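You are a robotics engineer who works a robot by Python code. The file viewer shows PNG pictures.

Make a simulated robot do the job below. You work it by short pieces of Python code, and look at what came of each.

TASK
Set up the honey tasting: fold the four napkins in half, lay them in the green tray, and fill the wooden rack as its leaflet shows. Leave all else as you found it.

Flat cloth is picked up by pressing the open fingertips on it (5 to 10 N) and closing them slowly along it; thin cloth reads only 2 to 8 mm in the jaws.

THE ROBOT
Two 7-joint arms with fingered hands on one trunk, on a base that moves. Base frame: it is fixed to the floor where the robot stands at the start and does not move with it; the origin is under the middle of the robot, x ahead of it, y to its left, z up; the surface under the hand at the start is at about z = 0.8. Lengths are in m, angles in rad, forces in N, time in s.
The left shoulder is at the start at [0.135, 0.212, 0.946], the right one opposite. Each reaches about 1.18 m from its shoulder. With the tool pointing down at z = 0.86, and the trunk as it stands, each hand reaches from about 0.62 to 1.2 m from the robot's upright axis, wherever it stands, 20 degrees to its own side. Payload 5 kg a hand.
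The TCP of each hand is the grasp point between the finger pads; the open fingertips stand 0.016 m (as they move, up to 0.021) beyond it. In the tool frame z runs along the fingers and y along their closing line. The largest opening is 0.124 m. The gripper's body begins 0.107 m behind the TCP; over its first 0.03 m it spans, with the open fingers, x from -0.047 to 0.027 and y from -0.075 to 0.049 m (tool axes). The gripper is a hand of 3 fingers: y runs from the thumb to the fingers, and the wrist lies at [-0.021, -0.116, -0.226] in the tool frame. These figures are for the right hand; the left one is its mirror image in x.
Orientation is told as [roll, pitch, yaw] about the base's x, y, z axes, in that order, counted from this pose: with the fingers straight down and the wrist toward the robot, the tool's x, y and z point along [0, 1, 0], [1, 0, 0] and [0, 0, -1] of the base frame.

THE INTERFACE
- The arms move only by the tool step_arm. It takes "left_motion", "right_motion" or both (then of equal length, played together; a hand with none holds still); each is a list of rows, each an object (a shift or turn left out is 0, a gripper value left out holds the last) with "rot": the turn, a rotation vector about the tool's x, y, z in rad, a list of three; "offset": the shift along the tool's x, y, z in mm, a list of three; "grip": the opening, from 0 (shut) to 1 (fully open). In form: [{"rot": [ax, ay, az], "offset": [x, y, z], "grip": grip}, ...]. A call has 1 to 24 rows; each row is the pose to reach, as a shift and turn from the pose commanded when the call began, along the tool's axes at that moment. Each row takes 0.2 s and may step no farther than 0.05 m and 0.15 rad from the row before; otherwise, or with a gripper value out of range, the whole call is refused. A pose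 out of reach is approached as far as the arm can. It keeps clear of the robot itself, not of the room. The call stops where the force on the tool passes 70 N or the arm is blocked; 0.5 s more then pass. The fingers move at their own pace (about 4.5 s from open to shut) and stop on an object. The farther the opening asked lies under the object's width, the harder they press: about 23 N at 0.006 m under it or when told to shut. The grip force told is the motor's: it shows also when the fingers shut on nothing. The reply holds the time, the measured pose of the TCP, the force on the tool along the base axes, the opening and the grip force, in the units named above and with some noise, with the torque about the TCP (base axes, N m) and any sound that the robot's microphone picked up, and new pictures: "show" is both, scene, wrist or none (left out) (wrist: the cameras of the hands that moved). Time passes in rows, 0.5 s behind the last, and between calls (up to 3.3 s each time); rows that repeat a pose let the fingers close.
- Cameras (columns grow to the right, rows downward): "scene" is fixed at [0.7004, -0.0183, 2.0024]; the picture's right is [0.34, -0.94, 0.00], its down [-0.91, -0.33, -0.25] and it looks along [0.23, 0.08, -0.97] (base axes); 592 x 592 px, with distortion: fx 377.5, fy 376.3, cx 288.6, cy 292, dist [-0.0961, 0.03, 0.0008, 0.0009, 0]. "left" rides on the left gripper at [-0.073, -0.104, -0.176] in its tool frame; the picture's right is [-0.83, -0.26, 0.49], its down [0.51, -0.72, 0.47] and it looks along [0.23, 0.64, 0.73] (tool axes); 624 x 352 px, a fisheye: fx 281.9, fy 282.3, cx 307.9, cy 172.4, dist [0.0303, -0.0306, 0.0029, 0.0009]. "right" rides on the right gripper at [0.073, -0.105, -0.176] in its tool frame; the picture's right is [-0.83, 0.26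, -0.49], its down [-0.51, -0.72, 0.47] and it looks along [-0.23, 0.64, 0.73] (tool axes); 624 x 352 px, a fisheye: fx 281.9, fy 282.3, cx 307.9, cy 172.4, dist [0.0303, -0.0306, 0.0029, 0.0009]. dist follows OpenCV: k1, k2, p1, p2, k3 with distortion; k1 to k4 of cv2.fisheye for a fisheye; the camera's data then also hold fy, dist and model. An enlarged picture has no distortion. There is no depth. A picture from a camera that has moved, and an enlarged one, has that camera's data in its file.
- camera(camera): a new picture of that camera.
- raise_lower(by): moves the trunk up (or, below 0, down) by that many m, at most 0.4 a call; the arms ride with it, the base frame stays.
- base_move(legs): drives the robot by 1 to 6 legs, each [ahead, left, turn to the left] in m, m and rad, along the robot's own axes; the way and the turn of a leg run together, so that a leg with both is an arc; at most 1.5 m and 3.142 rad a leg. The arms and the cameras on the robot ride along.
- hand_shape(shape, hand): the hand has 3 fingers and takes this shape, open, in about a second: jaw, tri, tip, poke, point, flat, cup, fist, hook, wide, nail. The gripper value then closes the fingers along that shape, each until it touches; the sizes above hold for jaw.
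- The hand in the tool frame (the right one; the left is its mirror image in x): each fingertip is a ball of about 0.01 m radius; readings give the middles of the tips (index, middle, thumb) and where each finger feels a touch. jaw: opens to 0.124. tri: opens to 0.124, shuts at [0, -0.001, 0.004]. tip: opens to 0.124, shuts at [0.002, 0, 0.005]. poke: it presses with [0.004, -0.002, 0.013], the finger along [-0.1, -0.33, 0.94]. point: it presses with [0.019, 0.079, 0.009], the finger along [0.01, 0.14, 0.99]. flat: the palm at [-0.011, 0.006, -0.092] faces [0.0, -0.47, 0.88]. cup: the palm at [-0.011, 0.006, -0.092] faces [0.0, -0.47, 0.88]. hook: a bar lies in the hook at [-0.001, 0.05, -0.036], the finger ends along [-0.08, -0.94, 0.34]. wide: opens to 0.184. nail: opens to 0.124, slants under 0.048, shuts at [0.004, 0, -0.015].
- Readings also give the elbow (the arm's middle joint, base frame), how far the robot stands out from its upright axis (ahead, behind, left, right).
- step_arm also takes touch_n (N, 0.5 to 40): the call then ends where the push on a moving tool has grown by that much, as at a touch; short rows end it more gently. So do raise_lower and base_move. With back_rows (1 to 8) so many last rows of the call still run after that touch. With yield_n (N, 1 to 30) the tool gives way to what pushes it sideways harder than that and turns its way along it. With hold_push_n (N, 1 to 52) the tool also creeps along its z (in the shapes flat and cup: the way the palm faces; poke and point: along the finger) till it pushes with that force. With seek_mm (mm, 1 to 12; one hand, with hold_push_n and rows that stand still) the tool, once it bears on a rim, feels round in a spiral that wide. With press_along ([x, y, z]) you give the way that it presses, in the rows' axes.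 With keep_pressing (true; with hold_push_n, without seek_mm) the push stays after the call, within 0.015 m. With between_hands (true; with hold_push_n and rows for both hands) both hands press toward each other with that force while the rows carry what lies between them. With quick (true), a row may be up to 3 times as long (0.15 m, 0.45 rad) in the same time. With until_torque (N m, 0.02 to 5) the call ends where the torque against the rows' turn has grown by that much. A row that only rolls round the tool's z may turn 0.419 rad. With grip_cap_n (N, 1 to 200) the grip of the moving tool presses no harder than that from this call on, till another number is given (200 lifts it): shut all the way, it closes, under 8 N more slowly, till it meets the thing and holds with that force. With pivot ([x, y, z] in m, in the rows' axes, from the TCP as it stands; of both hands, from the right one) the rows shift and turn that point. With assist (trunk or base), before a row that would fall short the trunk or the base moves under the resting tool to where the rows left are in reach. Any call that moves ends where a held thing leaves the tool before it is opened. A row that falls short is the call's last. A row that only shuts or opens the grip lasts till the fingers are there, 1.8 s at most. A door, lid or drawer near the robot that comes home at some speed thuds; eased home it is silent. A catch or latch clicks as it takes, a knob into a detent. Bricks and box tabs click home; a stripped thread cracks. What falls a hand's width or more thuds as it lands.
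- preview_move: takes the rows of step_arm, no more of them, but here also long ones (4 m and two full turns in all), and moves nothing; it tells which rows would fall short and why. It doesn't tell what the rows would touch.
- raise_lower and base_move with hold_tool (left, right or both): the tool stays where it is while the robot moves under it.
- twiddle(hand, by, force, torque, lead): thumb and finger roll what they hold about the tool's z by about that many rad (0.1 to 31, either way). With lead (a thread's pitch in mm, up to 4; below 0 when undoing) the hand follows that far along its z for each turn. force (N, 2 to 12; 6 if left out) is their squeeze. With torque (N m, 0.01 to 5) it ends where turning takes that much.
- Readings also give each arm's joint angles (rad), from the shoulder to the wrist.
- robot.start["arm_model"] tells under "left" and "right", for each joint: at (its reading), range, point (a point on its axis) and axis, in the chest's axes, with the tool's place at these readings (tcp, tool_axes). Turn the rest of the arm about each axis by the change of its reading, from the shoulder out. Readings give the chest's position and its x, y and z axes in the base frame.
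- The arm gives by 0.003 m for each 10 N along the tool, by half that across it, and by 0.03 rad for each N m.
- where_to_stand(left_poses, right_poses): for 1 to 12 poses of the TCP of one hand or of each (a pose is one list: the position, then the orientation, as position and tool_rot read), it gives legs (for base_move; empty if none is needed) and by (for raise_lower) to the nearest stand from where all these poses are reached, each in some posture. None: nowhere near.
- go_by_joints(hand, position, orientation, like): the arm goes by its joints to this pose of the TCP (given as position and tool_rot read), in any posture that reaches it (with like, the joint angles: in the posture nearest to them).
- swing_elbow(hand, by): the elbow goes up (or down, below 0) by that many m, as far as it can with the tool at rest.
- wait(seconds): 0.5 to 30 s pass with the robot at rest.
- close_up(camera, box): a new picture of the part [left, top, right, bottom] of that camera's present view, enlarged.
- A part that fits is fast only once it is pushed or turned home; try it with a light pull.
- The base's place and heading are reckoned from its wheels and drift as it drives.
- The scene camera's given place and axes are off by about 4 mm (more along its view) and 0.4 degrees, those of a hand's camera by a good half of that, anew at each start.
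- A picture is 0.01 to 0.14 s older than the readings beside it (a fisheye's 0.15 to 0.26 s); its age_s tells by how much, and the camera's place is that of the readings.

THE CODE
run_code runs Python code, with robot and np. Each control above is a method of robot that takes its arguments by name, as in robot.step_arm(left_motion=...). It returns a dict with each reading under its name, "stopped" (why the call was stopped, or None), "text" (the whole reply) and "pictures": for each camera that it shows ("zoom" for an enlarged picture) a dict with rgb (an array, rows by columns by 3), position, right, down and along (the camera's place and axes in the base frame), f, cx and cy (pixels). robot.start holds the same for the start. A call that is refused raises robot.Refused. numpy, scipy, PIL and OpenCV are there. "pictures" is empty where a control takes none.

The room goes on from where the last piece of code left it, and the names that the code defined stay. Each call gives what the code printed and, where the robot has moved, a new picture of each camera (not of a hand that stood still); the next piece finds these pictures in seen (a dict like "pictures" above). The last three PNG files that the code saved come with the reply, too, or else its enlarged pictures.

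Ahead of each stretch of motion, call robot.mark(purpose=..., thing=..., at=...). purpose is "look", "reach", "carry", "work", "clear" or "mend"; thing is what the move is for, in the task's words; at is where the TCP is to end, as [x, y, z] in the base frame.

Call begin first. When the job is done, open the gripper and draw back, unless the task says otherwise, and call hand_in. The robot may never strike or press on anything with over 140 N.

Request:
begin()

```text
The code runs in /workdir/runs/start0.
time: 0.0
left_position: [0.7482, 0.3602, 0.931]
left_tool_rot: [-0.004, -0.005, -0.009]
left_wrist_force: [0.0, 0.0, 0.0]
left_wrist_torque: [0.0, 0.0, 0.0]
left_opening: 0.1238
left_gripper_force: 0.1
left_shape: jaw
left_fingertips: [[-0.0089, 0.0708, 0.0038], [0.0166, 0.0722, 0.0051], [0.0007, -0.0718, 0.0022]]
left_joint angles: [1.997, 1.1, -0.665, 1.981, 1.213, -1.702, 0.661]
left_elbow: [0.3691, 0.628, 0.897]
right_position: [0.6529, -0.2317, 0.9984]
right_tool_rot: [-0.002, 0.007, 0.002]
right_wrist_force: [0.0, 0.0, 0.0]
right_wrist_torque: [0.0, 0.0, 0.0]
right_opening: 0.1238
right_gripper_force: 0.1
right_shape: jaw
right_fingertips: [[0.0095, 0.0712, 0.0045], [-0.0165, 0.0715, 0.0052], [0.0, -0.0727, 0.0012]]
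right_joint angles: [2.637, 1.082, -1.227, 2.176, -1.667, 1.7, -2.082]
right_elbow: [0.374, -0.6179, 1.036]
trunk travel left (down, up): [-0.143, 0.42]
robot x, y, heading: [0.0026, 0.0012, 0.003]
stands out: [0.84, 0.31, 0.72, 0.7]
chest position: [0.1207, -0.0001, 0.9597]
chest axes: [[0.7295, 0.0, -0.684], [0.0, 1.0, 0.0], [0.684, 0.0, 0.7295]]
at 0 s; pictures: scene, right, left
```

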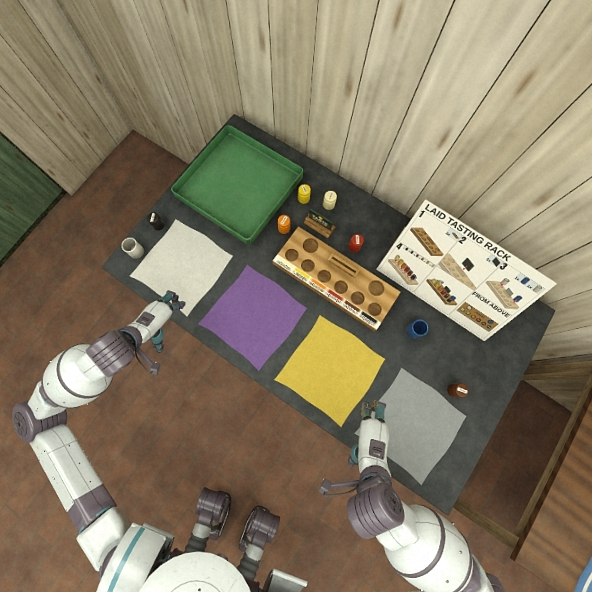

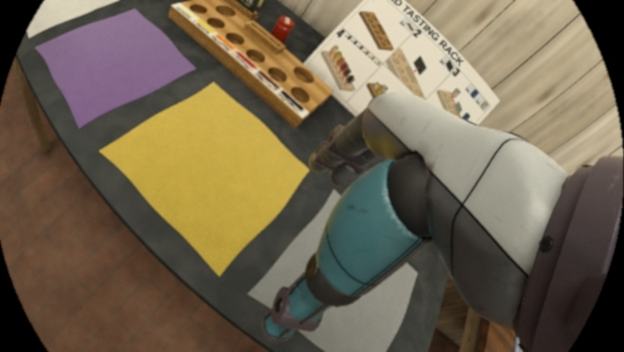

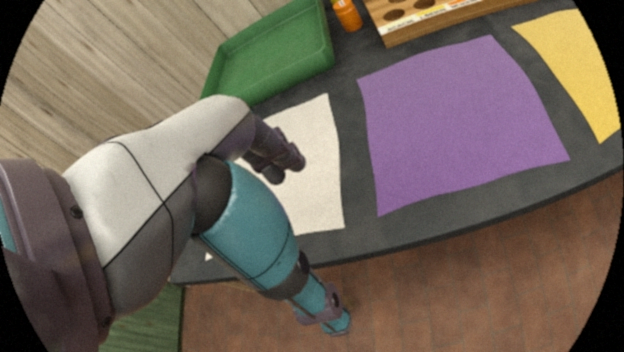

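```python
from PIL import Image
import cv2, json
print({k:v for k,v in robot.start.items() if k not in('pictures','text')})
def save(p,name,scale=1):
    im=Image.fromarray(p['rgb'])
    if scale!=1: im=im.resize((int(im.width*scale),int(im.height*scale)),Image.LANCZOS)
    im.save(name)
r=robot.close_up(camera='scene',box=[370,180,570,350]); z1=r['pictures']['zoom']; print({k:v for k,v in z1.items() if k!='rgb'},z1['rgb'].shape)
save(z1,'a.png')
r=robot.close_up(camera='scene',box=[260,170,440,350]); z2=r['pictures']['zoom']; save(z2,'b.png')
print(r['text'])
print({k:v for k,v in robot.start['pictures']['scene'].items() if k!='rgb'})
```

```text
{'stopped': None, 'time': 0.0, 'left_position': [0.7482, 0.3602, 0.931], 'left_tool_rot': [-0.004, -0.005, -0.009], 'left_wrist_force': [0.0, 0.0, 0.0], 'left_wrist_torque': [0.0, 0.0, 0.0], 'left_opening': 0.1238, 'left_gripper_force': 0.1, 'left_shape': 'jaw', 'left_fingertips': [[-0.0089, 0.0708, 0.0038], [0.0166, 0.0722, 0.0051], [0.0007, -0.0718, 0.0022]], 'left_joint angles': [1.997, 1.1, -0.665, 1.981, 1.213, -1.702, 0.661], 'left_elbow': [0.3691, 0.628, 0.897], 'right_position': [0.6529, -0.2317, 0.9984], 'right_tool_rot': [-0.002, 0.007, 0.002], 'right_wrist_force': [0.0, 0.0, 0.0], 'right_wrist_torque': [0.0, 0.0, 0.0], 'right_opening': 0.1238, 'right_gripper_force': 0.1, 'right_shape': 'jaw', 'right_fingertips': [[0.0095, 0.0712, 0.0045], [-0.0165, 0.0715, 0.0052], [0.0, -0.0727, 0.0012]], 'right_joint angles': [2.637, 1.082, -1.227, 2.176, -1.667, 1.7, -2.082], 'right_elbow': [0.374, -0.6179, 1.036], 'trunk travel left (down, up)': [-0.143, 0.42], 'robot x, y, heading': [0.0026, 0.0012, 0.003], 'stands out': [0.84, 0.31, 0.72, 0.7], 'chest position': [0.1207, -0.0001, 0.9597], 'chest axes': [[0.7295, 0.0, -0.684],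 [0.0, 1.0, 0.0], [0.684, 0.0, 0.7295]], 'arm_model': {'left': {'at': [1.99648, 1.09973, -0.66462, 1.98077, 1.2137, -1.70239, 0.66165], 'range': [[-1.15192, 2.96706], [-0.40143, 2.56563], [-2.56563, 2.56563], [0.03491, 2.51327], [-2.86234, 2.86234], [-2.00713, 2.00713], [-3.00197, 3.00197]], 'point': [[0.02, 0.1279, 0.0], [0.02, 0.2117, 0.0], [0.0793, 0.3396, 0.0269], [0.224, 0.628, 0.1235], [0.2396, 0.5668, 0.255], [0.2385, 0.3831, 0.4925], [0.2927, 0.3827, 0.4833]], 'axis': [[0.0, -1.0, 0.0], [-0.4129, 0.0, 0.9108], [-0.4133, -0.8911, -0.1874], [0.8935, -0.3572, -0.2721], [0.0038, 0.6119, -0.791], [-0.1084, -0.786, -0.6086], [-0.986, 0.0069, 0.1666]], 'slides': [False, False, False, False, False, False, False], 'tcp': [0.4774, 0.3602, 0.4082], 'tool_axes': [[0.0076, 1.0, 0.0035], [0.7264, -0.0079, 0.6872], [0.6872, -0.0027, -0.7265]]}, 'right': {'at': [2.63649, 1.08176, -1.22766, 2.17555, -1.66661, 1.69943, -2.08288], 'range': [[-1.15192, 2.96706], [-0.40143, 2.56563], [-2.56563, 2.56563], [0.03491, 2.51327], [-2.86234, 2.86234], [-2.00713, 2.00713], [-3.00197, 3.00197]], 'point': [[0.02, -0.128, 0.0], [0.02, -0.2117, 0.0], [0.0526, -0.3384, 0.059], [0.1326, -0.6182, 0.2286], [0.1358, -0.5129, 0.3294], [0.1237, -0.2529, 0.4791], [0.1778, -0.2529, 0.4694]], 'axis': [[0.0, -1.0, 0.0], [0.8751, 0.0, -0.4839], [0.2273, -0.8828, 0.4111], [-0.9678, -0.158, 0.1959], [-0.0405, 0.8659, 0.4986], [-0.1547, 0.4876, -0.8593], [0.9842, -0.0001, -0.1773]], 'slides': [False, False, False, False, False, False, False], 'tcp': [0.3618, -0.2317, 0.3922], 'tool_axes': [[-0.0004, 1.0, -0.0028], [0.7339, 0.0022, 0.6793], [0.6793, -0.0018, -0.7339]]}}}
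{'position': array([ 0.7004, -0.0183,  2.0024]), 'right': array([ 0.3374, -0.9413,  0.    ]), 'down': array([-0.9123, -0.327 , -0.2466]), 'along': array([ 0.2322,  0.0832, -0.9691]), 'f': 1039.5, 'cx': -225.3, 'cy': 375.7, 'age_s': 0.101} (592, 592, 3)
3.21 times; it has an f, cx and cy of its own
{'position': array([ 0.7004, -0.0183,  2.0024]), 'right': array([ 0.3374, -0.9413,  0.    ]), 'down': array([-0.9123, -0.327 , -0.2466]), 'along': array([ 0.2322,  0.0832, -0.9691]), 'f': 377.5, 'cx': 288.6, 'cy': 292.0, 'fy': 376.3, 'dist': array([-0.0961,  0.03  ,  0.0008,  0.0009,  0.    ]), 'model': 'radial', 'age_s': 0.101}
at 0 s; pictures: a.png, b.png
```

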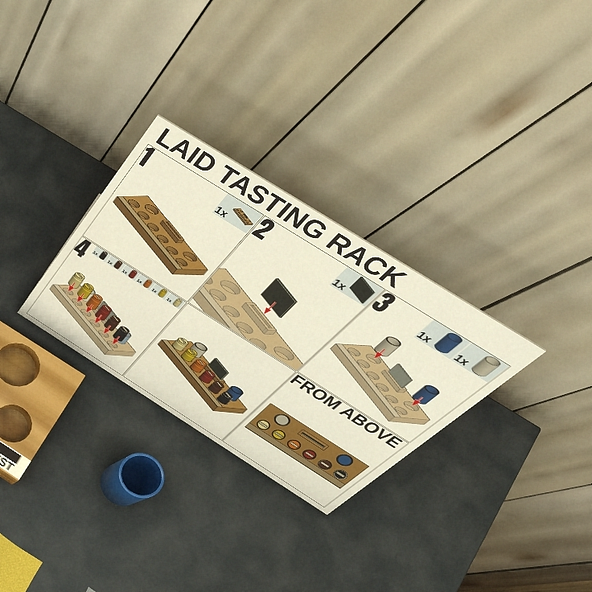

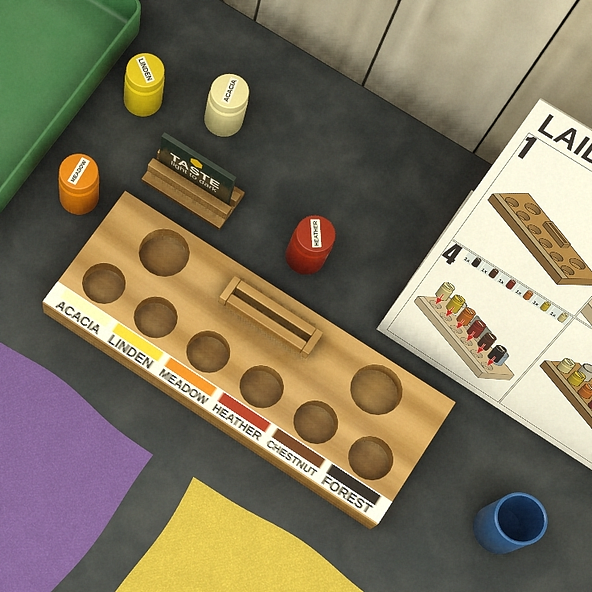

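```python
def zoom(cam,box,name=None,scale=1):
    r=robot.close_up(camera=cam,box=box); z=r['pictures']['zoom']
    if name: save(z,name,scale)
    return z
za=zoom('scene',[375,195,475,295],'a.png',1.6)
zb=zoom('scene',[455,235,555,335],'b.png',1.6)
zc=zoom('scene',[410,255,510,355],'c.png',1.6)
```

```text
at 0 s; pictures: a.png, b.png, c.png
```

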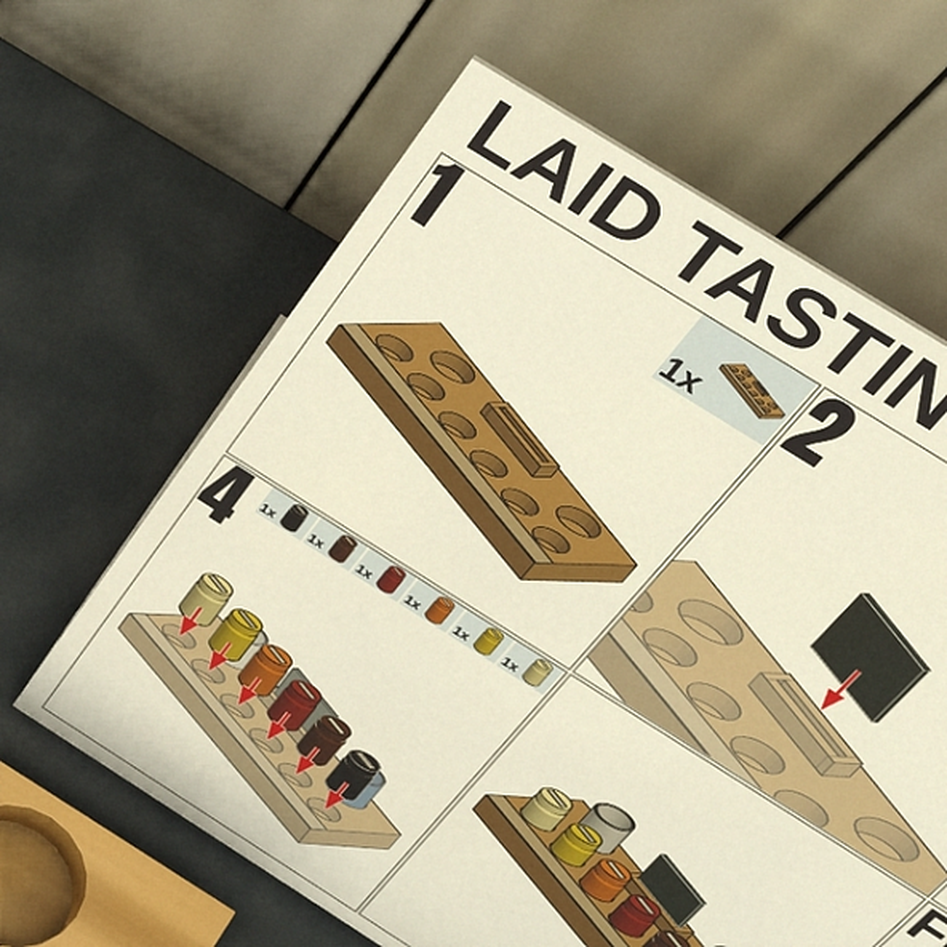

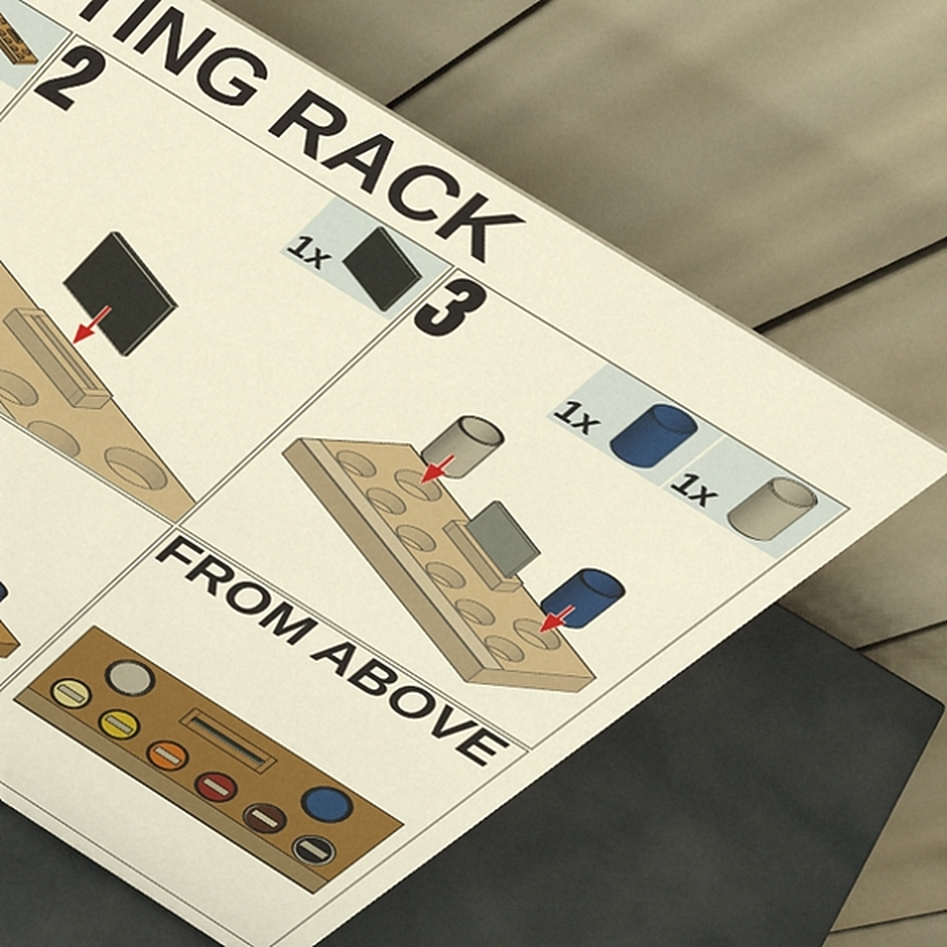

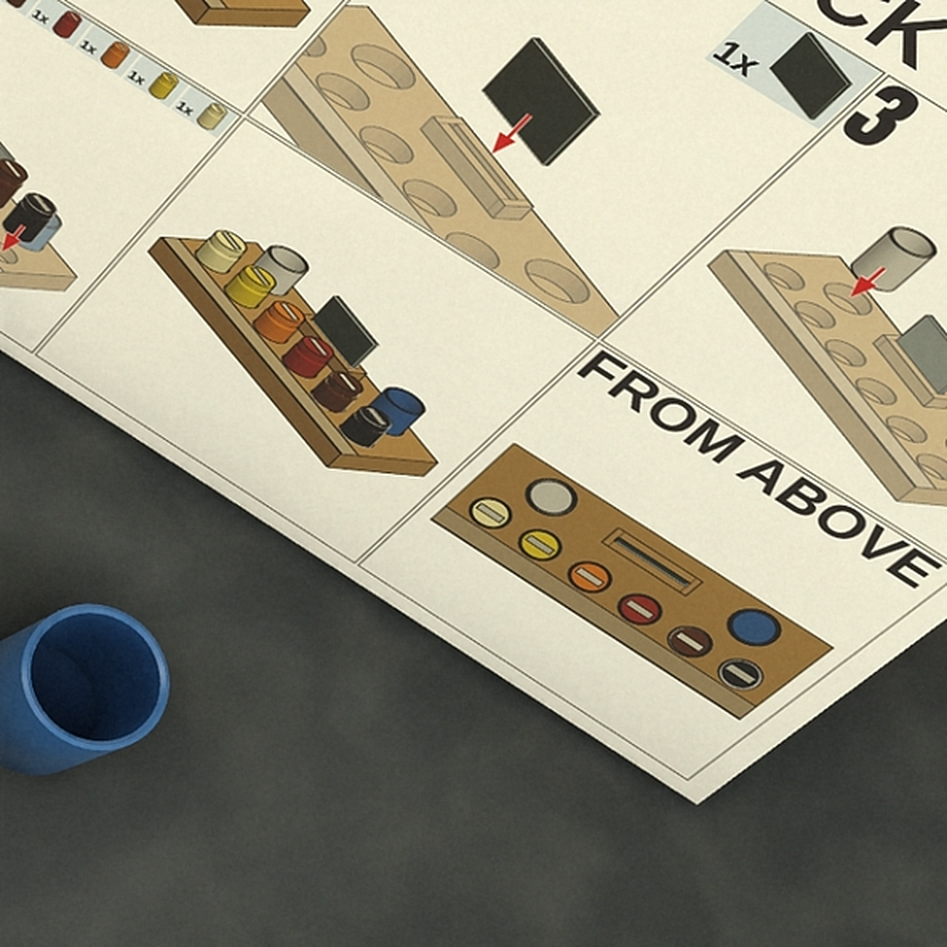

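```python
z_a=zoom('scene',[100,190,250,340],'a.png',1.6)
z_b=zoom('scene',[160,110,340,290],'b.png',1.6)
z_c=zoom('scene',[350,340,500,490],'c.png',1.6)
```

```text
at 0 s; pictures: a.png, b.png, c.png
```

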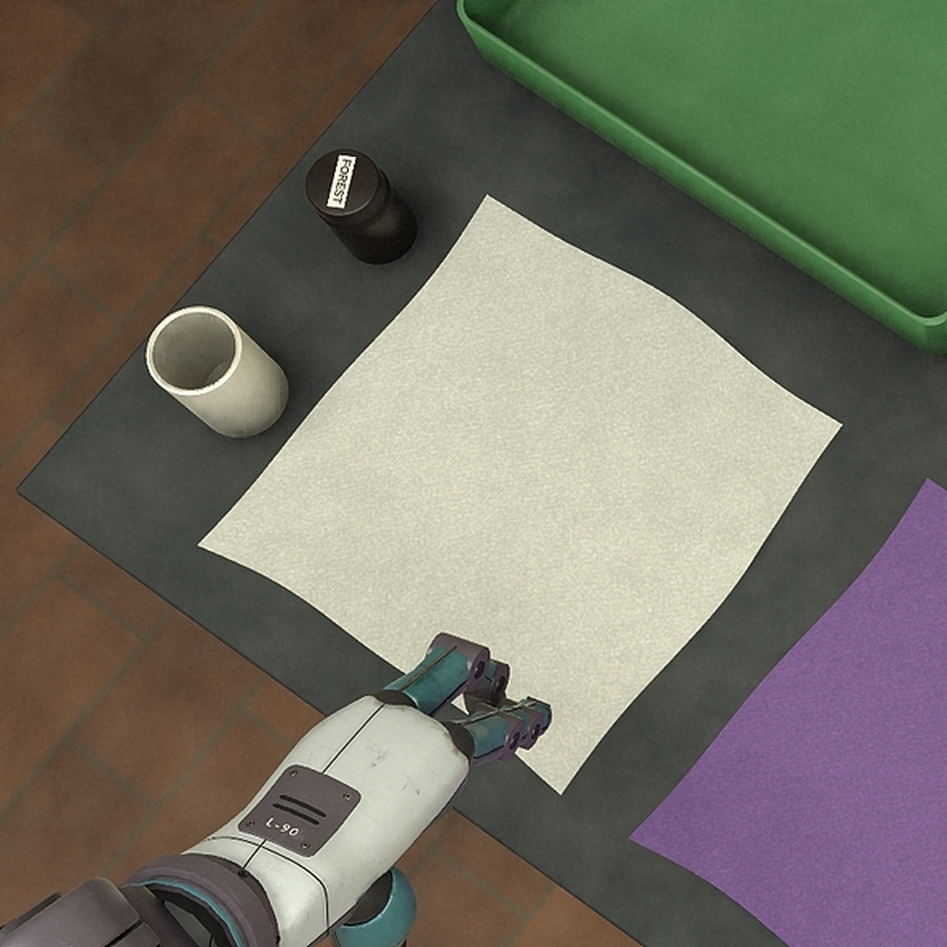

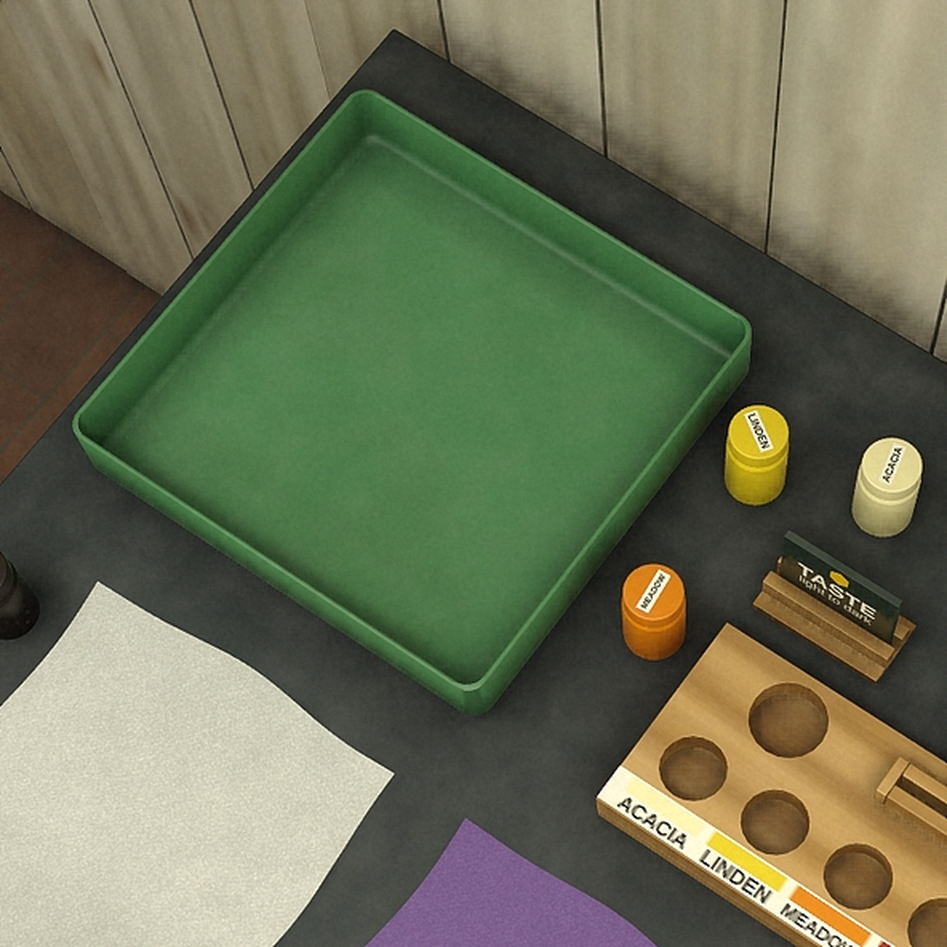

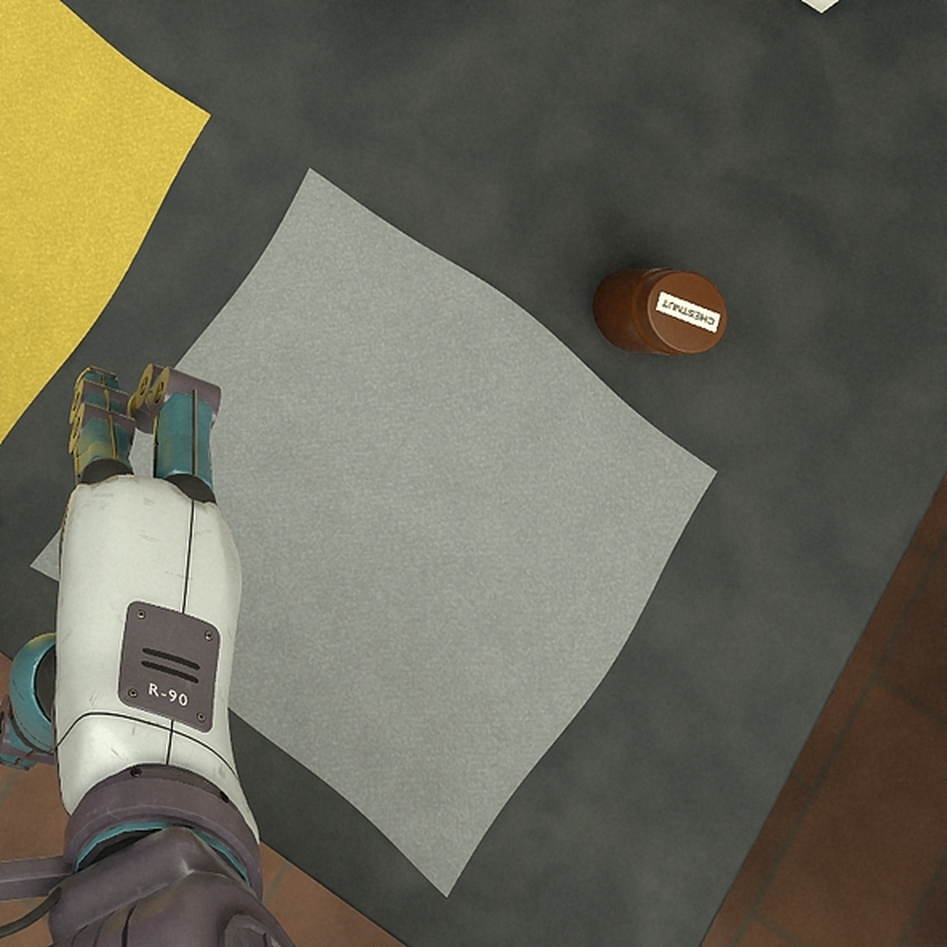

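```python
from scipy.spatial.transform import Rotation as Rot
def proj(p,P):
    P=np.atleast_2d(np.asarray(P,float)); d=P-p['position']
    X=np.stack([d@p['right'],d@p['down'],d@p['along']],-1)
    fx=p['f']; fy=p.get('fy',fx)
    m=p.get('model')
    if m is None or 'dist' not in p:
        x=X[:,0]/X[:,2]; y=X[:,1]/X[:,2]
    elif m=='radial':
        x=X[:,0]/X[:,2]; y=X[:,1]/X[:,2]; k1,k2,p1,p2,k3=p['dist']; r2=x*x+y*y
        s=1+k1*r2+k2*r2**2+k3*r2**3
        x,y=x*s+2*p1*x*y+p2*(r2+2*x*x), y*s+p1*(r2+2*y*y)+2*p2*x*y
    else:
        r=np.hypot(X[:,0],X[:,1]); th=np.arctan2(r,X[:,2]); k=p['dist']
        td=th*(1+k[0]*th**2+k[1]*th**4+k[2]*th**6+k[3]*th**8)
        x=X[:,0]/np.maximum(r,1e-9)*td; y=X[:,1]/np.maximum(r,1e-9)*td
    return np.stack([fx*x+p['cx'],fy*y+p['cy']],-1)
def ray(p,uv):
    uv=np.atleast_2d(np.asarray(uv,float)); fx=p['f']; fy=p.get('fy',fx); m=p.get('model')
    K=np.array([[fx,0,p['cx']],[0,fy,p['cy']],[0,0,1]])
    if m is None or 'dist' not in p:
        n=np.stack([(uv[:,0]-p['cx'])/fx,(uv[:,1]-p['cy'])/fy],-1)
    elif m=='radial':
        n=cv2.undistortPointsIter(uv[:,None,:],K,np.array(p['dist'],float),None,None,(3,50,1e-9))[:,0]
    else:
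        n=cv2.fisheye.undistortPoints(uv[:,None,:],K,np.array(p['dist'],float)[:4])[:,0]
    d=n[:,:1]*p['right']+n[:,1:]*p['down']+p['along']
    return d/np.linalg.norm(d,axis=1,keepdims=True)
def onz(p,uv,z):
    d=ray(p,uv); t=(z-p['position'][2])/d[:,2]
    return p['position']+d*t[:,None]
def tri(obs):
    A=np.zeros((3,3)); b=np.zeros(3)
    for p,uv in obs:
        d=ray(p,uv)[0]; M=np.eye(3)-np.outer(d,d); A+=M; b+=M@p['position']
    X=np.linalg.solve(A,b)
    res=[np.linalg.norm(np.cross(X-p['position'],ray(p,uv)[0])) for p,uv in obs]
    return X,res
def ortho(p,z,x0,x1,y0,y1,res=0.001,grid=0.05,name=None):
    # picture: up = +x, left = +y
    xs=np.arange(x1,x0,-res); ys=np.arange(y1,y0,-res)
    Xg,Yg=np.meshgrid(xs,ys,indexing='ij')
    P=np.stack([Xg.ravel(),Yg.ravel(),np.full(Xg.size,z)],-1)
    uv=proj(p,P).reshape(len(xs),len(ys),2).astype(np.float32)
    im=cv2.remap(np.ascontiguousarray(p['rgb']),uv[...,0],uv[...,1],cv2.INTER_CUBIC)
    raw=im.copy()
    if grid:
        ov=im.copy()
        for x in np.arange(np.ceil(x0/grid)*grid,x1,grid):
            r=int(round((x1-x)/res)); cv2.line(ov,(0,r),(len(ys),r),(0,255,255),1); cv2.putText(im,'%.2f'%x,(2,r-2),0,0.4,(255,255,255),1); cv2.putText(ov,'%.2f'%x,(2,r-2),0,0.4,(255,255,255),1)
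        for y in np.arange(np.ceil(y0/grid)*grid,y1,grid):
            c=int(round((y1-y)/res)); cv2.line(ov,(c,0),(c,len(xs)),(0,255,255),1); cv2.putText(im,'%.2f'%y,(c+2,12),0,0.4,(255,255,255),1); cv2.putText(ov,'%.2f'%y,(c+2,12),0,0.4,(255,255,255),1)
        im=cv2.addWeighted(im,0.7,ov,0.3,0)
    if name: Image.fromarray(im).save(name)
    return raw
S0=robot.start['pictures']['scene']; L0=robot.start['pictures']['left']; R0=robot.start['pictures']['right']
Z0=zoom('scene',[90,80,570,560])
print(Z0['rgb'].shape)
ortho(S0,0.8,0.45,1.55,-0.7,0.9,0.00125,0.1,'a.png')
print({k:v for k,v in L0.items() if k!='rgb'})
ortho(L0,0.8,0.45,1.55,-0.7,0.9,0.00125,0.1,'b.png')
ortho(R0,0.8,0.45,1.55,-0.7,0.9,0.00125,0.1,'c.png');
```

```text
(592, 592, 3)
{'position': array([0.6436, 0.289 , 1.1079]), 'right': array([-0.2673, -0.829 , -0.4913]), 'down': array([-0.7141,  0.5127, -0.4767]), 'along': array([ 0.647 ,  0.2234, -0.729 ]), 'f': 281.9, 'cx': 307.9, 'cy': 172.4, 'fy': 282.3, 'dist': array([ 0.0303, -0.0306,  0.0029,  0.0009]), 'model': 'fisheye', 'age_s': 0.222}
at 0 s; pictures: a.png, b.png, c.png
```

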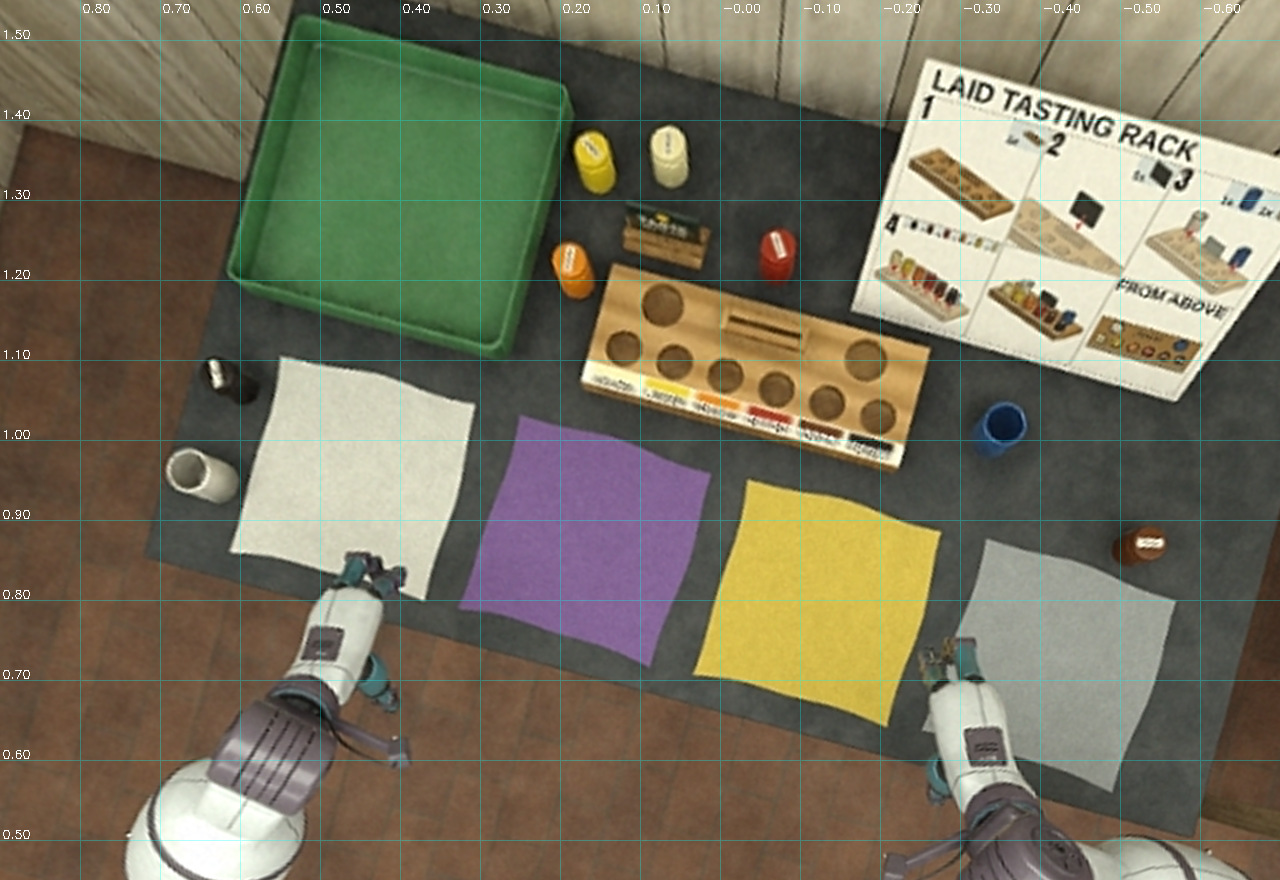

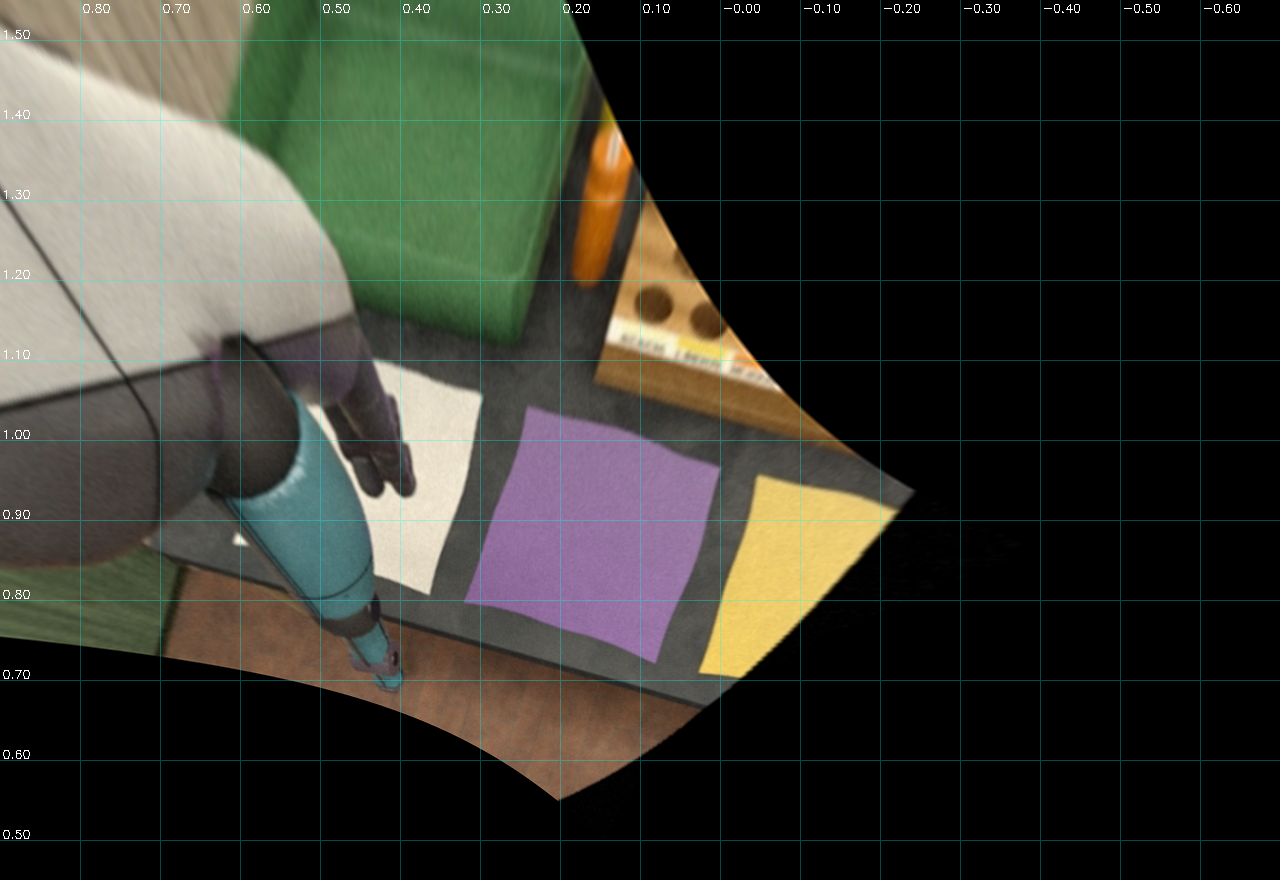

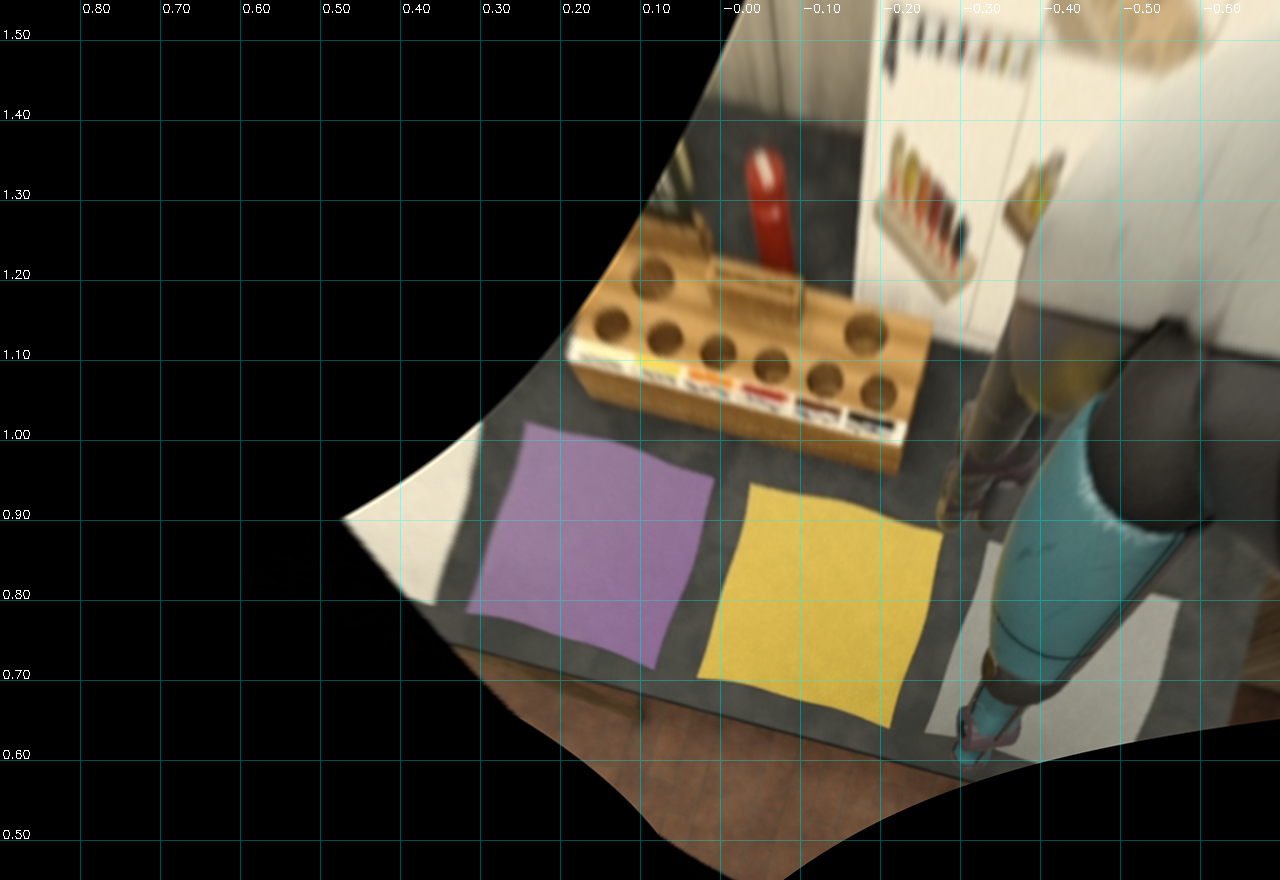

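```python
A=onz(S0,[[103,268],[447,516],[234,114],[554,310]],0.8); print(A)
e=A[0]-A[1]; TH=np.arctan2(e[1],e[0])-np.pi/2; print(np.degrees(TH))
U=np.array([np.cos(TH),np.sin(TH),0]); V=np.array([-np.sin(TH),np.cos(TH),0]); Zv=np.array([0,0,1.])
def uv(P):
    P=np.asarray(P,float); return np.stack([P@U,P@V,P[...,2]],-1)
def xyz(q):
    q=np.asarray(q,float); return q[...,0:1]*U+q[...,1:2]*V+q[...,2:3]*Zv
np.set_printoptions(precision=4,suppress=True,linewidth=160)
print(uv(A))
print('floor',uv(onz(S0,[[133,130],[65,195],[0,258],[515,555],[455,508],[210,490],[268,507]],0.0)))
z=zoom('scene',[80,400,340,592],'a.png',1.5)
z=zoom('scene',[420,340,592,592],'b.png',1.5)
```

```text
[[ 0.85431881  0.71220863  0.8       ]
 [ 0.49963412 -0.58898729  0.8       ]
 [ 1.58408232  0.52149618  0.8       ]
 [ 1.23272787 -0.78180119  0.8       ]]
-15.247457512610254
[[ 0.6369  0.9118  0.8   ]
 [ 0.6369 -0.4369  0.8   ]
 [ 1.3912  0.9197  0.8   ]
 [ 1.3949 -0.4301  0.8   ]]
floor [[ 1.4067  1.8885  0.    ]
 [ 0.8181  1.9316  0.    ]
 [ 0.2904  1.9793  0.    ]
 [ 0.6403 -1.2155  0.    ]
 [ 0.6622 -0.8531  0.    ]
 [ 0.0434  0.1966  0.    ]
 [ 0.1461 -0.0833  0.    ]]
at 0 s; pictures: a.png, b.png
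```

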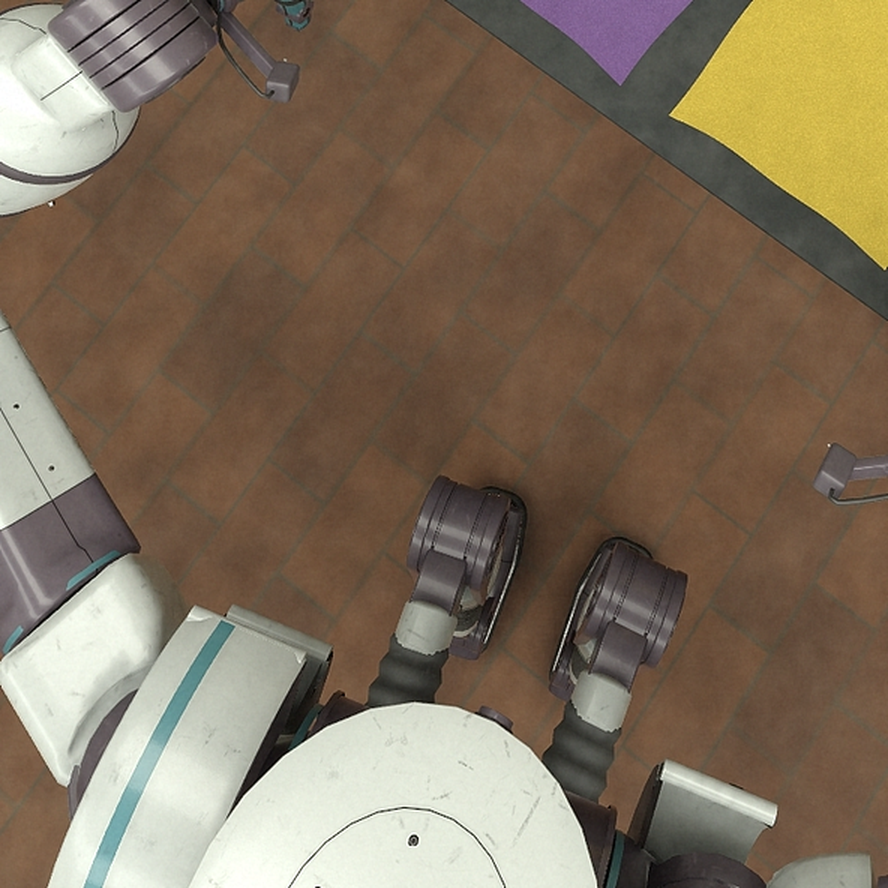

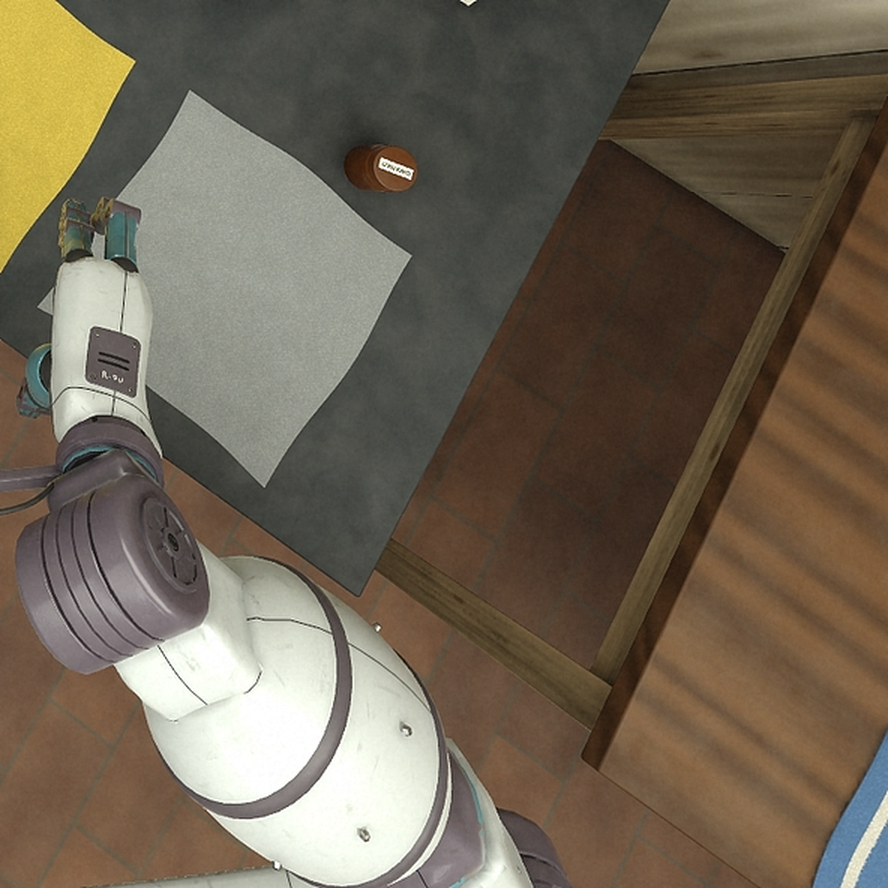

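```python
from scipy.optimize import least_squares
AM=robot.start['arm_model']
Rd=np.array([[0,1,0],[1,0,0],[0,0,-1.]]).T
def R_from(rpy): return Rot.from_euler('xyz',rpy).as_matrix()@Rd
def rpy_from(R): return Rot.from_matrix(R@Rd.T).as_euler('xyz')
def Rt(yaw=0,pitch=0,roll=0):  # degrees, relative to the table axes
    return R_from([np.radians(roll),np.radians(pitch),TH+np.radians(yaw)])
def fk(h,q,chest):
    m=AM[h]; R=np.eye(3); t=np.zeros(3); pts=[]
    for i in range(7):
        p=np.array(m['point'][i]); a=np.array(m['axis'][i]); a=a/np.linalg.norm(a)
        pts.append(R@p+t)
        Ri=Rot.from_rotvec(a*(q[i]-m['at'][i])).as_matrix()
        t=R@(p-Ri@p)+t; R=R@Ri
    P=R@np.array(m['tcp'])+t; RR=R@np.array(m['tool_axes']).T
    cp,cR=chest
    return cR@P+cp, cR@RR, np.array(pts)@cR.T+cp
def chest_of(r): return np.array(r['chest position']), np.array(r['chest axes']).T
ST=robot.start
for h in('left','right'):
    P,R,pts=fk(h,ST[h+'_joint angles'],chest_of(ST)); print(P,ST[h+'_position'],rpy_from(R)); print(pts)
def ik(h,P,R,chest,q0,wq=0.003):
    lo,hi=np.array(AM[h]['range']).T
    q0=np.clip(q0,lo+1e-3,hi-1e-3)
    def f(q):
        p,r,_=fk(h,q,chest)
        return np.r_[p-P,0.3*Rot.from_matrix(r@R.T).as_rotvec(),wq*(q-q0)]
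    s=least_squares(f,q0,bounds=(lo,hi),max_nfev=60)
    e=f(s.x)
    return s.x,np.linalg.norm(e[:3]),np.linalg.norm(e[3:6])/0.3
def chest_at(ch0,u,v,yaw=0):
    Rz=Rot.from_euler('z',TH+np.radians(yaw)).as_matrix()
    return Rz@ch0[0]+xyz([u,v,0]), Rz@ch0[1]
ch0=(np.array([0.118,0,0.9597]),chest_of(ST)[1])
def test(h,q3,R,ch,q0=None):
    q0=np.array(ST[h+'_joint angles']) if q0 is None else q0
    q,e,er=ik(h,xyz(q3),R,ch,q0); _,_,pts=fk(h,q,ch)
    lo,hi=np.array(AM[h]['range']).T
    print(h,np.round(q3,3),'err %.3f %.3f'%(e,er),'q',np.round(q,2),'margin %.2f'%np.min(np.minimum(q-lo,hi-q)),'elbow',np.round(uv(pts[3]),2))
    return q
for bu,bv in[(0.1,0.69),(0.1,0.39),(0.1,0.1)]:
    ch=chest_at(ch0,bu,bv); print('base',bu,bv)
    for nv in (0.69,0.39,0.09,-0.21):
        test('left',[0.80,nv+0.095,0.815],Rt(),ch); test('right',[0.80,nv-0.095,0.815],Rt(),ch)
    for tu in(1.05,1.28):
        test('left',[tu,0.72+0.095,0.85],Rt(0,-25),ch); test('right',[tu,0.72-0.095,0.85],Rt(0,-25),ch)
```

```text
[0.7483 0.3603 0.9312] [0.7482, 0.3602, 0.931] [-0.0017 -0.0054 -0.0082]
[[0.1353 0.1278 0.946 ]
 [0.1353 0.2116 0.946 ]
 [0.1969 0.3395 0.9251]
 [0.3685 0.628  0.8967]
 [0.4698 0.5667 0.982 ]
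 [0.6314 0.383  1.156 ]
 [0.6647 0.3826 1.1122]]
[ 0.6527 -0.2319  0.9988] [0.6529, -0.2317, 0.9984] [-0.0017  0.0052  0.0013]
[[ 0.1353 -0.1281  0.946 ]
 [ 0.1353 -0.2118  0.946 ]
 [ 0.1994 -0.3385  0.9668]
 [ 0.3736 -0.6184  1.0359]
 [ 0.4448 -0.5131  1.1073]
 [ 0.5382 -0.253   1.2249]
 [ 0.5711 -0.2531  1.1809]]
base 0.1 0.69
left [0.8   0.785 0.815] err 0.000 0.000 q [ 1.96  0.69 -0.91  2.23  0.91 -1.89  1.16] margin 0.11 elbow [0.6  1.19 0.83]
right [0.8   0.595 0.815] err 0.000 0.000 q [ 2.39  0.83 -1.41  2.23 -2.04  1.58 -1.78] margin 0.28 elbow [0.58 0.15 0.97]
left [0.8   0.485 0.815] err 0.000 0.000 q [ 2.1   0.08 -1.14  1.86  0.74 -2.    1.39] margin 0.00 elbow [0.7  0.91 0.85]
right [0.8   0.295 0.815] err 0.000 0.000 q [ 2.39  1.42 -1.42  2.14 -1.88  1.27 -2.38] margin 0.37 elbow [0.34 0.01 0.96]
left [0.8   0.185 0.815] err 0.020 0.055 q [ 2.52 -0.4  -1.57  1.18  1.12 -1.52  1.59] margin 0.00 elbow [0.65 0.68 1.03]
right [ 0.8   -0.005  0.815] err 0.009 0.060 q [ 1.48  1.65 -0.6   1.68 -1.6   1.05 -3.  ] margin 0.00 elbow [ 0.24 -0.    0.98]
left [ 0.8   -0.115  0.815] err 0.215 0.500 q [ 2.44 -0.4  -1.57  1.19  0.98 -1.09  1.69] margin 0.00 elbow [0.66 0.68 1.  ]
right [ 0.8   -0.305  0.815] err 0.068 0.452 q [ 0.79  1.82 -0.26  1.3  -1.57  0.65 -3.  ] margin 0.00 elbow [0.26 0.01 1.06]
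left [1.05  0.815 0.85 ] err 0.000 0.000 q [ 1.94  0.63 -0.92  1.82  0.46 -1.37  0.9 ] margin 0.63 elbow [0.61 1.16 0.82]
right [1.05  0.625 0.85 ] err 0.000 0.000 q [ 2.34  0.65 -1.47  1.79 -2.54  1.25 -1.88] margin 0.32 elbow [0.64 0.22 0.96]
left [1.28  0.815 0.85 ] err 0.000 0.000 q [ 2.16  0.31 -1.    0.95  0.55 -0.94  0.62] margin 0.71 elbow [0.69 1.02 0.89]
right [1.28  0.625 0.85 ] err 0.000 0.000 q [ 2.38  0.29 -1.53  0.91 -2.34  0.82 -2.23] margin 0.52 elbow [0.7  0.38 0.97]
base 0.1 0.39
left [0.8   0.785 0.815] err 0.000 0.000 q [ 1.76  1.36 -0.72  2.14  1.21 -1.39  0.72] margin 0.37 elbow [0.35 1.06 0.9 ]
right [0.8   0.595 0.815] err 0.000 0.000 q [ 2.45  0.17 -1.49  1.86 -2.07  1.69 -1.5 ] margin 0.31 elbow [0.71 0.13 1.01]
left [0.8   0.485 0.815] err 0.000 0.000 q [ 1.96  0.69 -0.91  2.23  0.91 -1.89  1.16] margin 0.11 elbow [0.6  0.89 0.83]
right [0.8   0.295 0.815] err 0.000 0.000 q [ 2.39  0.83 -1.41  2.23 -2.04  1.58 -1.78] margin 0.28 elbow [ 0.58 -0.15  0.97]
left [0.8   0.185 0.815] err 0.000 0.000 q [ 2.1   0.08 -1.14  1.86  0.74 -2.    1.39] margin 0.00 elbow [0.7  0.61 0.85]
right [ 0.8   -0.005  0.815] err 0.000 0.000 q [ 2.39  1.42 -1.42  2.14 -1.88  1.27 -2.38] margin 0.37 elbow [ 0.34 -0.29  0.96]
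left [ 0.8   -0.115  0.815] err 0.020 0.055 q [ 2.52 -0.4  -1.57  1.18  1.12 -1.52  1.59] margin 0.00 elbow [0.65 0.38 1.03]
right [ 0.8   -0.305  0.815] err 0.009 0.060 q [ 1.48  1.65 -0.6   1.68 -1.6   1.05 -3.  ] margin 0.00 elbow [ 0.24 -0.3   0.98]
left [1.05  0.815 0.85 ] err 0.000 0.000 q [ 1.79  1.03 -0.7   1.7   0.82 -1.03  0.53] margin 0.82 elbow [0.48 1.   0.83]
right [1.05  0.625 0.85 ] err 0.000 0.000 q [ 2.44  0.06 -1.59  1.39 -2.53  1.36 -1.69] margin 0.34 elbow [0.71 0.18 1.  ]
left [1.28  0.815 0.85 ] err 0.000 0.000 q [ 2.15  0.56 -0.85  0.76  0.92 -0.79  0.08] margin 0.73 elbow [0.65 0.83 0.89]
right [1.28  0.625 0.85 ] err 0.020 0.039 q [ 2.4  -0.38 -1.67  0.16 -2.19  0.71 -2.25] margin 0.02 elbow [0.66 0.39 0.97]
base 0.1 0.1
left [0.8   0.785 0.815] err 0.000 0.000 q [ 1.84  1.62 -0.91  1.65  1.58 -1.1   0.05] margin 0.86 elbow [0.25 0.79 0.96]
right [0.8   0.595 0.815] err 0.014 0.039 q [ 2.53 -0.4  -1.57  1.17 -2.02  1.54 -1.56] margin 0.00 elbow [0.65 0.11 1.03]
left [0.8   0.485 0.815] err 0.000 0.000 q [ 1.76  1.34 -0.72  2.15  1.2  -1.41  0.73] margin 0.36 elbow [0.36 0.77 0.9 ]
right [0.8   0.295 0.815] err 0.000 0.000 q [ 2.45  0.19 -1.49  1.88 -2.07  1.69 -1.5 ] margin 0.31 elbow [ 0.7  -0.17  1.01]
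left [0.8   0.185 0.815] err 0.000 0.000 q [ 1.96  0.67 -0.92  2.22  0.91 -1.9   1.18] margin 0.10 elbow [0.61 0.59 0.83]
right [ 0.8   -0.005  0.815] err 0.000 0.000 q [ 2.39  0.86 -1.41  2.23 -2.04  1.58 -1.8 ] margin 0.28 elbow [ 0.57 -0.45  0.97]
left [ 0.8   -0.115  0.815] err 0.000 0.000 q [ 2.1   0.06 -1.15  1.84  0.73 -2.    1.39] margin 0.00 elbow [0.7  0.31 0.85]
right [ 0.8   -0.305  0.815] err 0.000 0.000 q [ 2.39  1.44 -1.42  2.13 -1.87  1.26 -2.4 ] margin 0.38 elbow [ 0.33 -0.58  0.96]
left [1.05  0.815 0.85 ] err 0.000 0.000 q [ 1.78  1.1  -0.51  1.15  1.3  -0.89 -0.21] margin 1.11 elbow [0.45 0.73 0.85]
right [1.05  0.625 0.85 ] err 0.057 0.140 q [ 2.4  -0.4  -1.57  0.86 -2.57  1.17 -1.71] margin 0.00 elbow [0.66 0.11 0.98]
left [1.28  0.815 0.85 ] err 0.054 0.110 q [ 2.3   0.58 -0.5   0.16  1.16 -0.67 -0.75] margin 0.12 elbow [0.64 0.56 0.97]
right [1.28  0.625 0.85 ] err 0.157 0.274 q [ 2.35 -0.4  -1.57  0.5  -2.61  0.74 -1.83] margin 0.00 elbow [0.66 0.11 0.96]
at 0 s; pictures: none, as the robot has not moved
```

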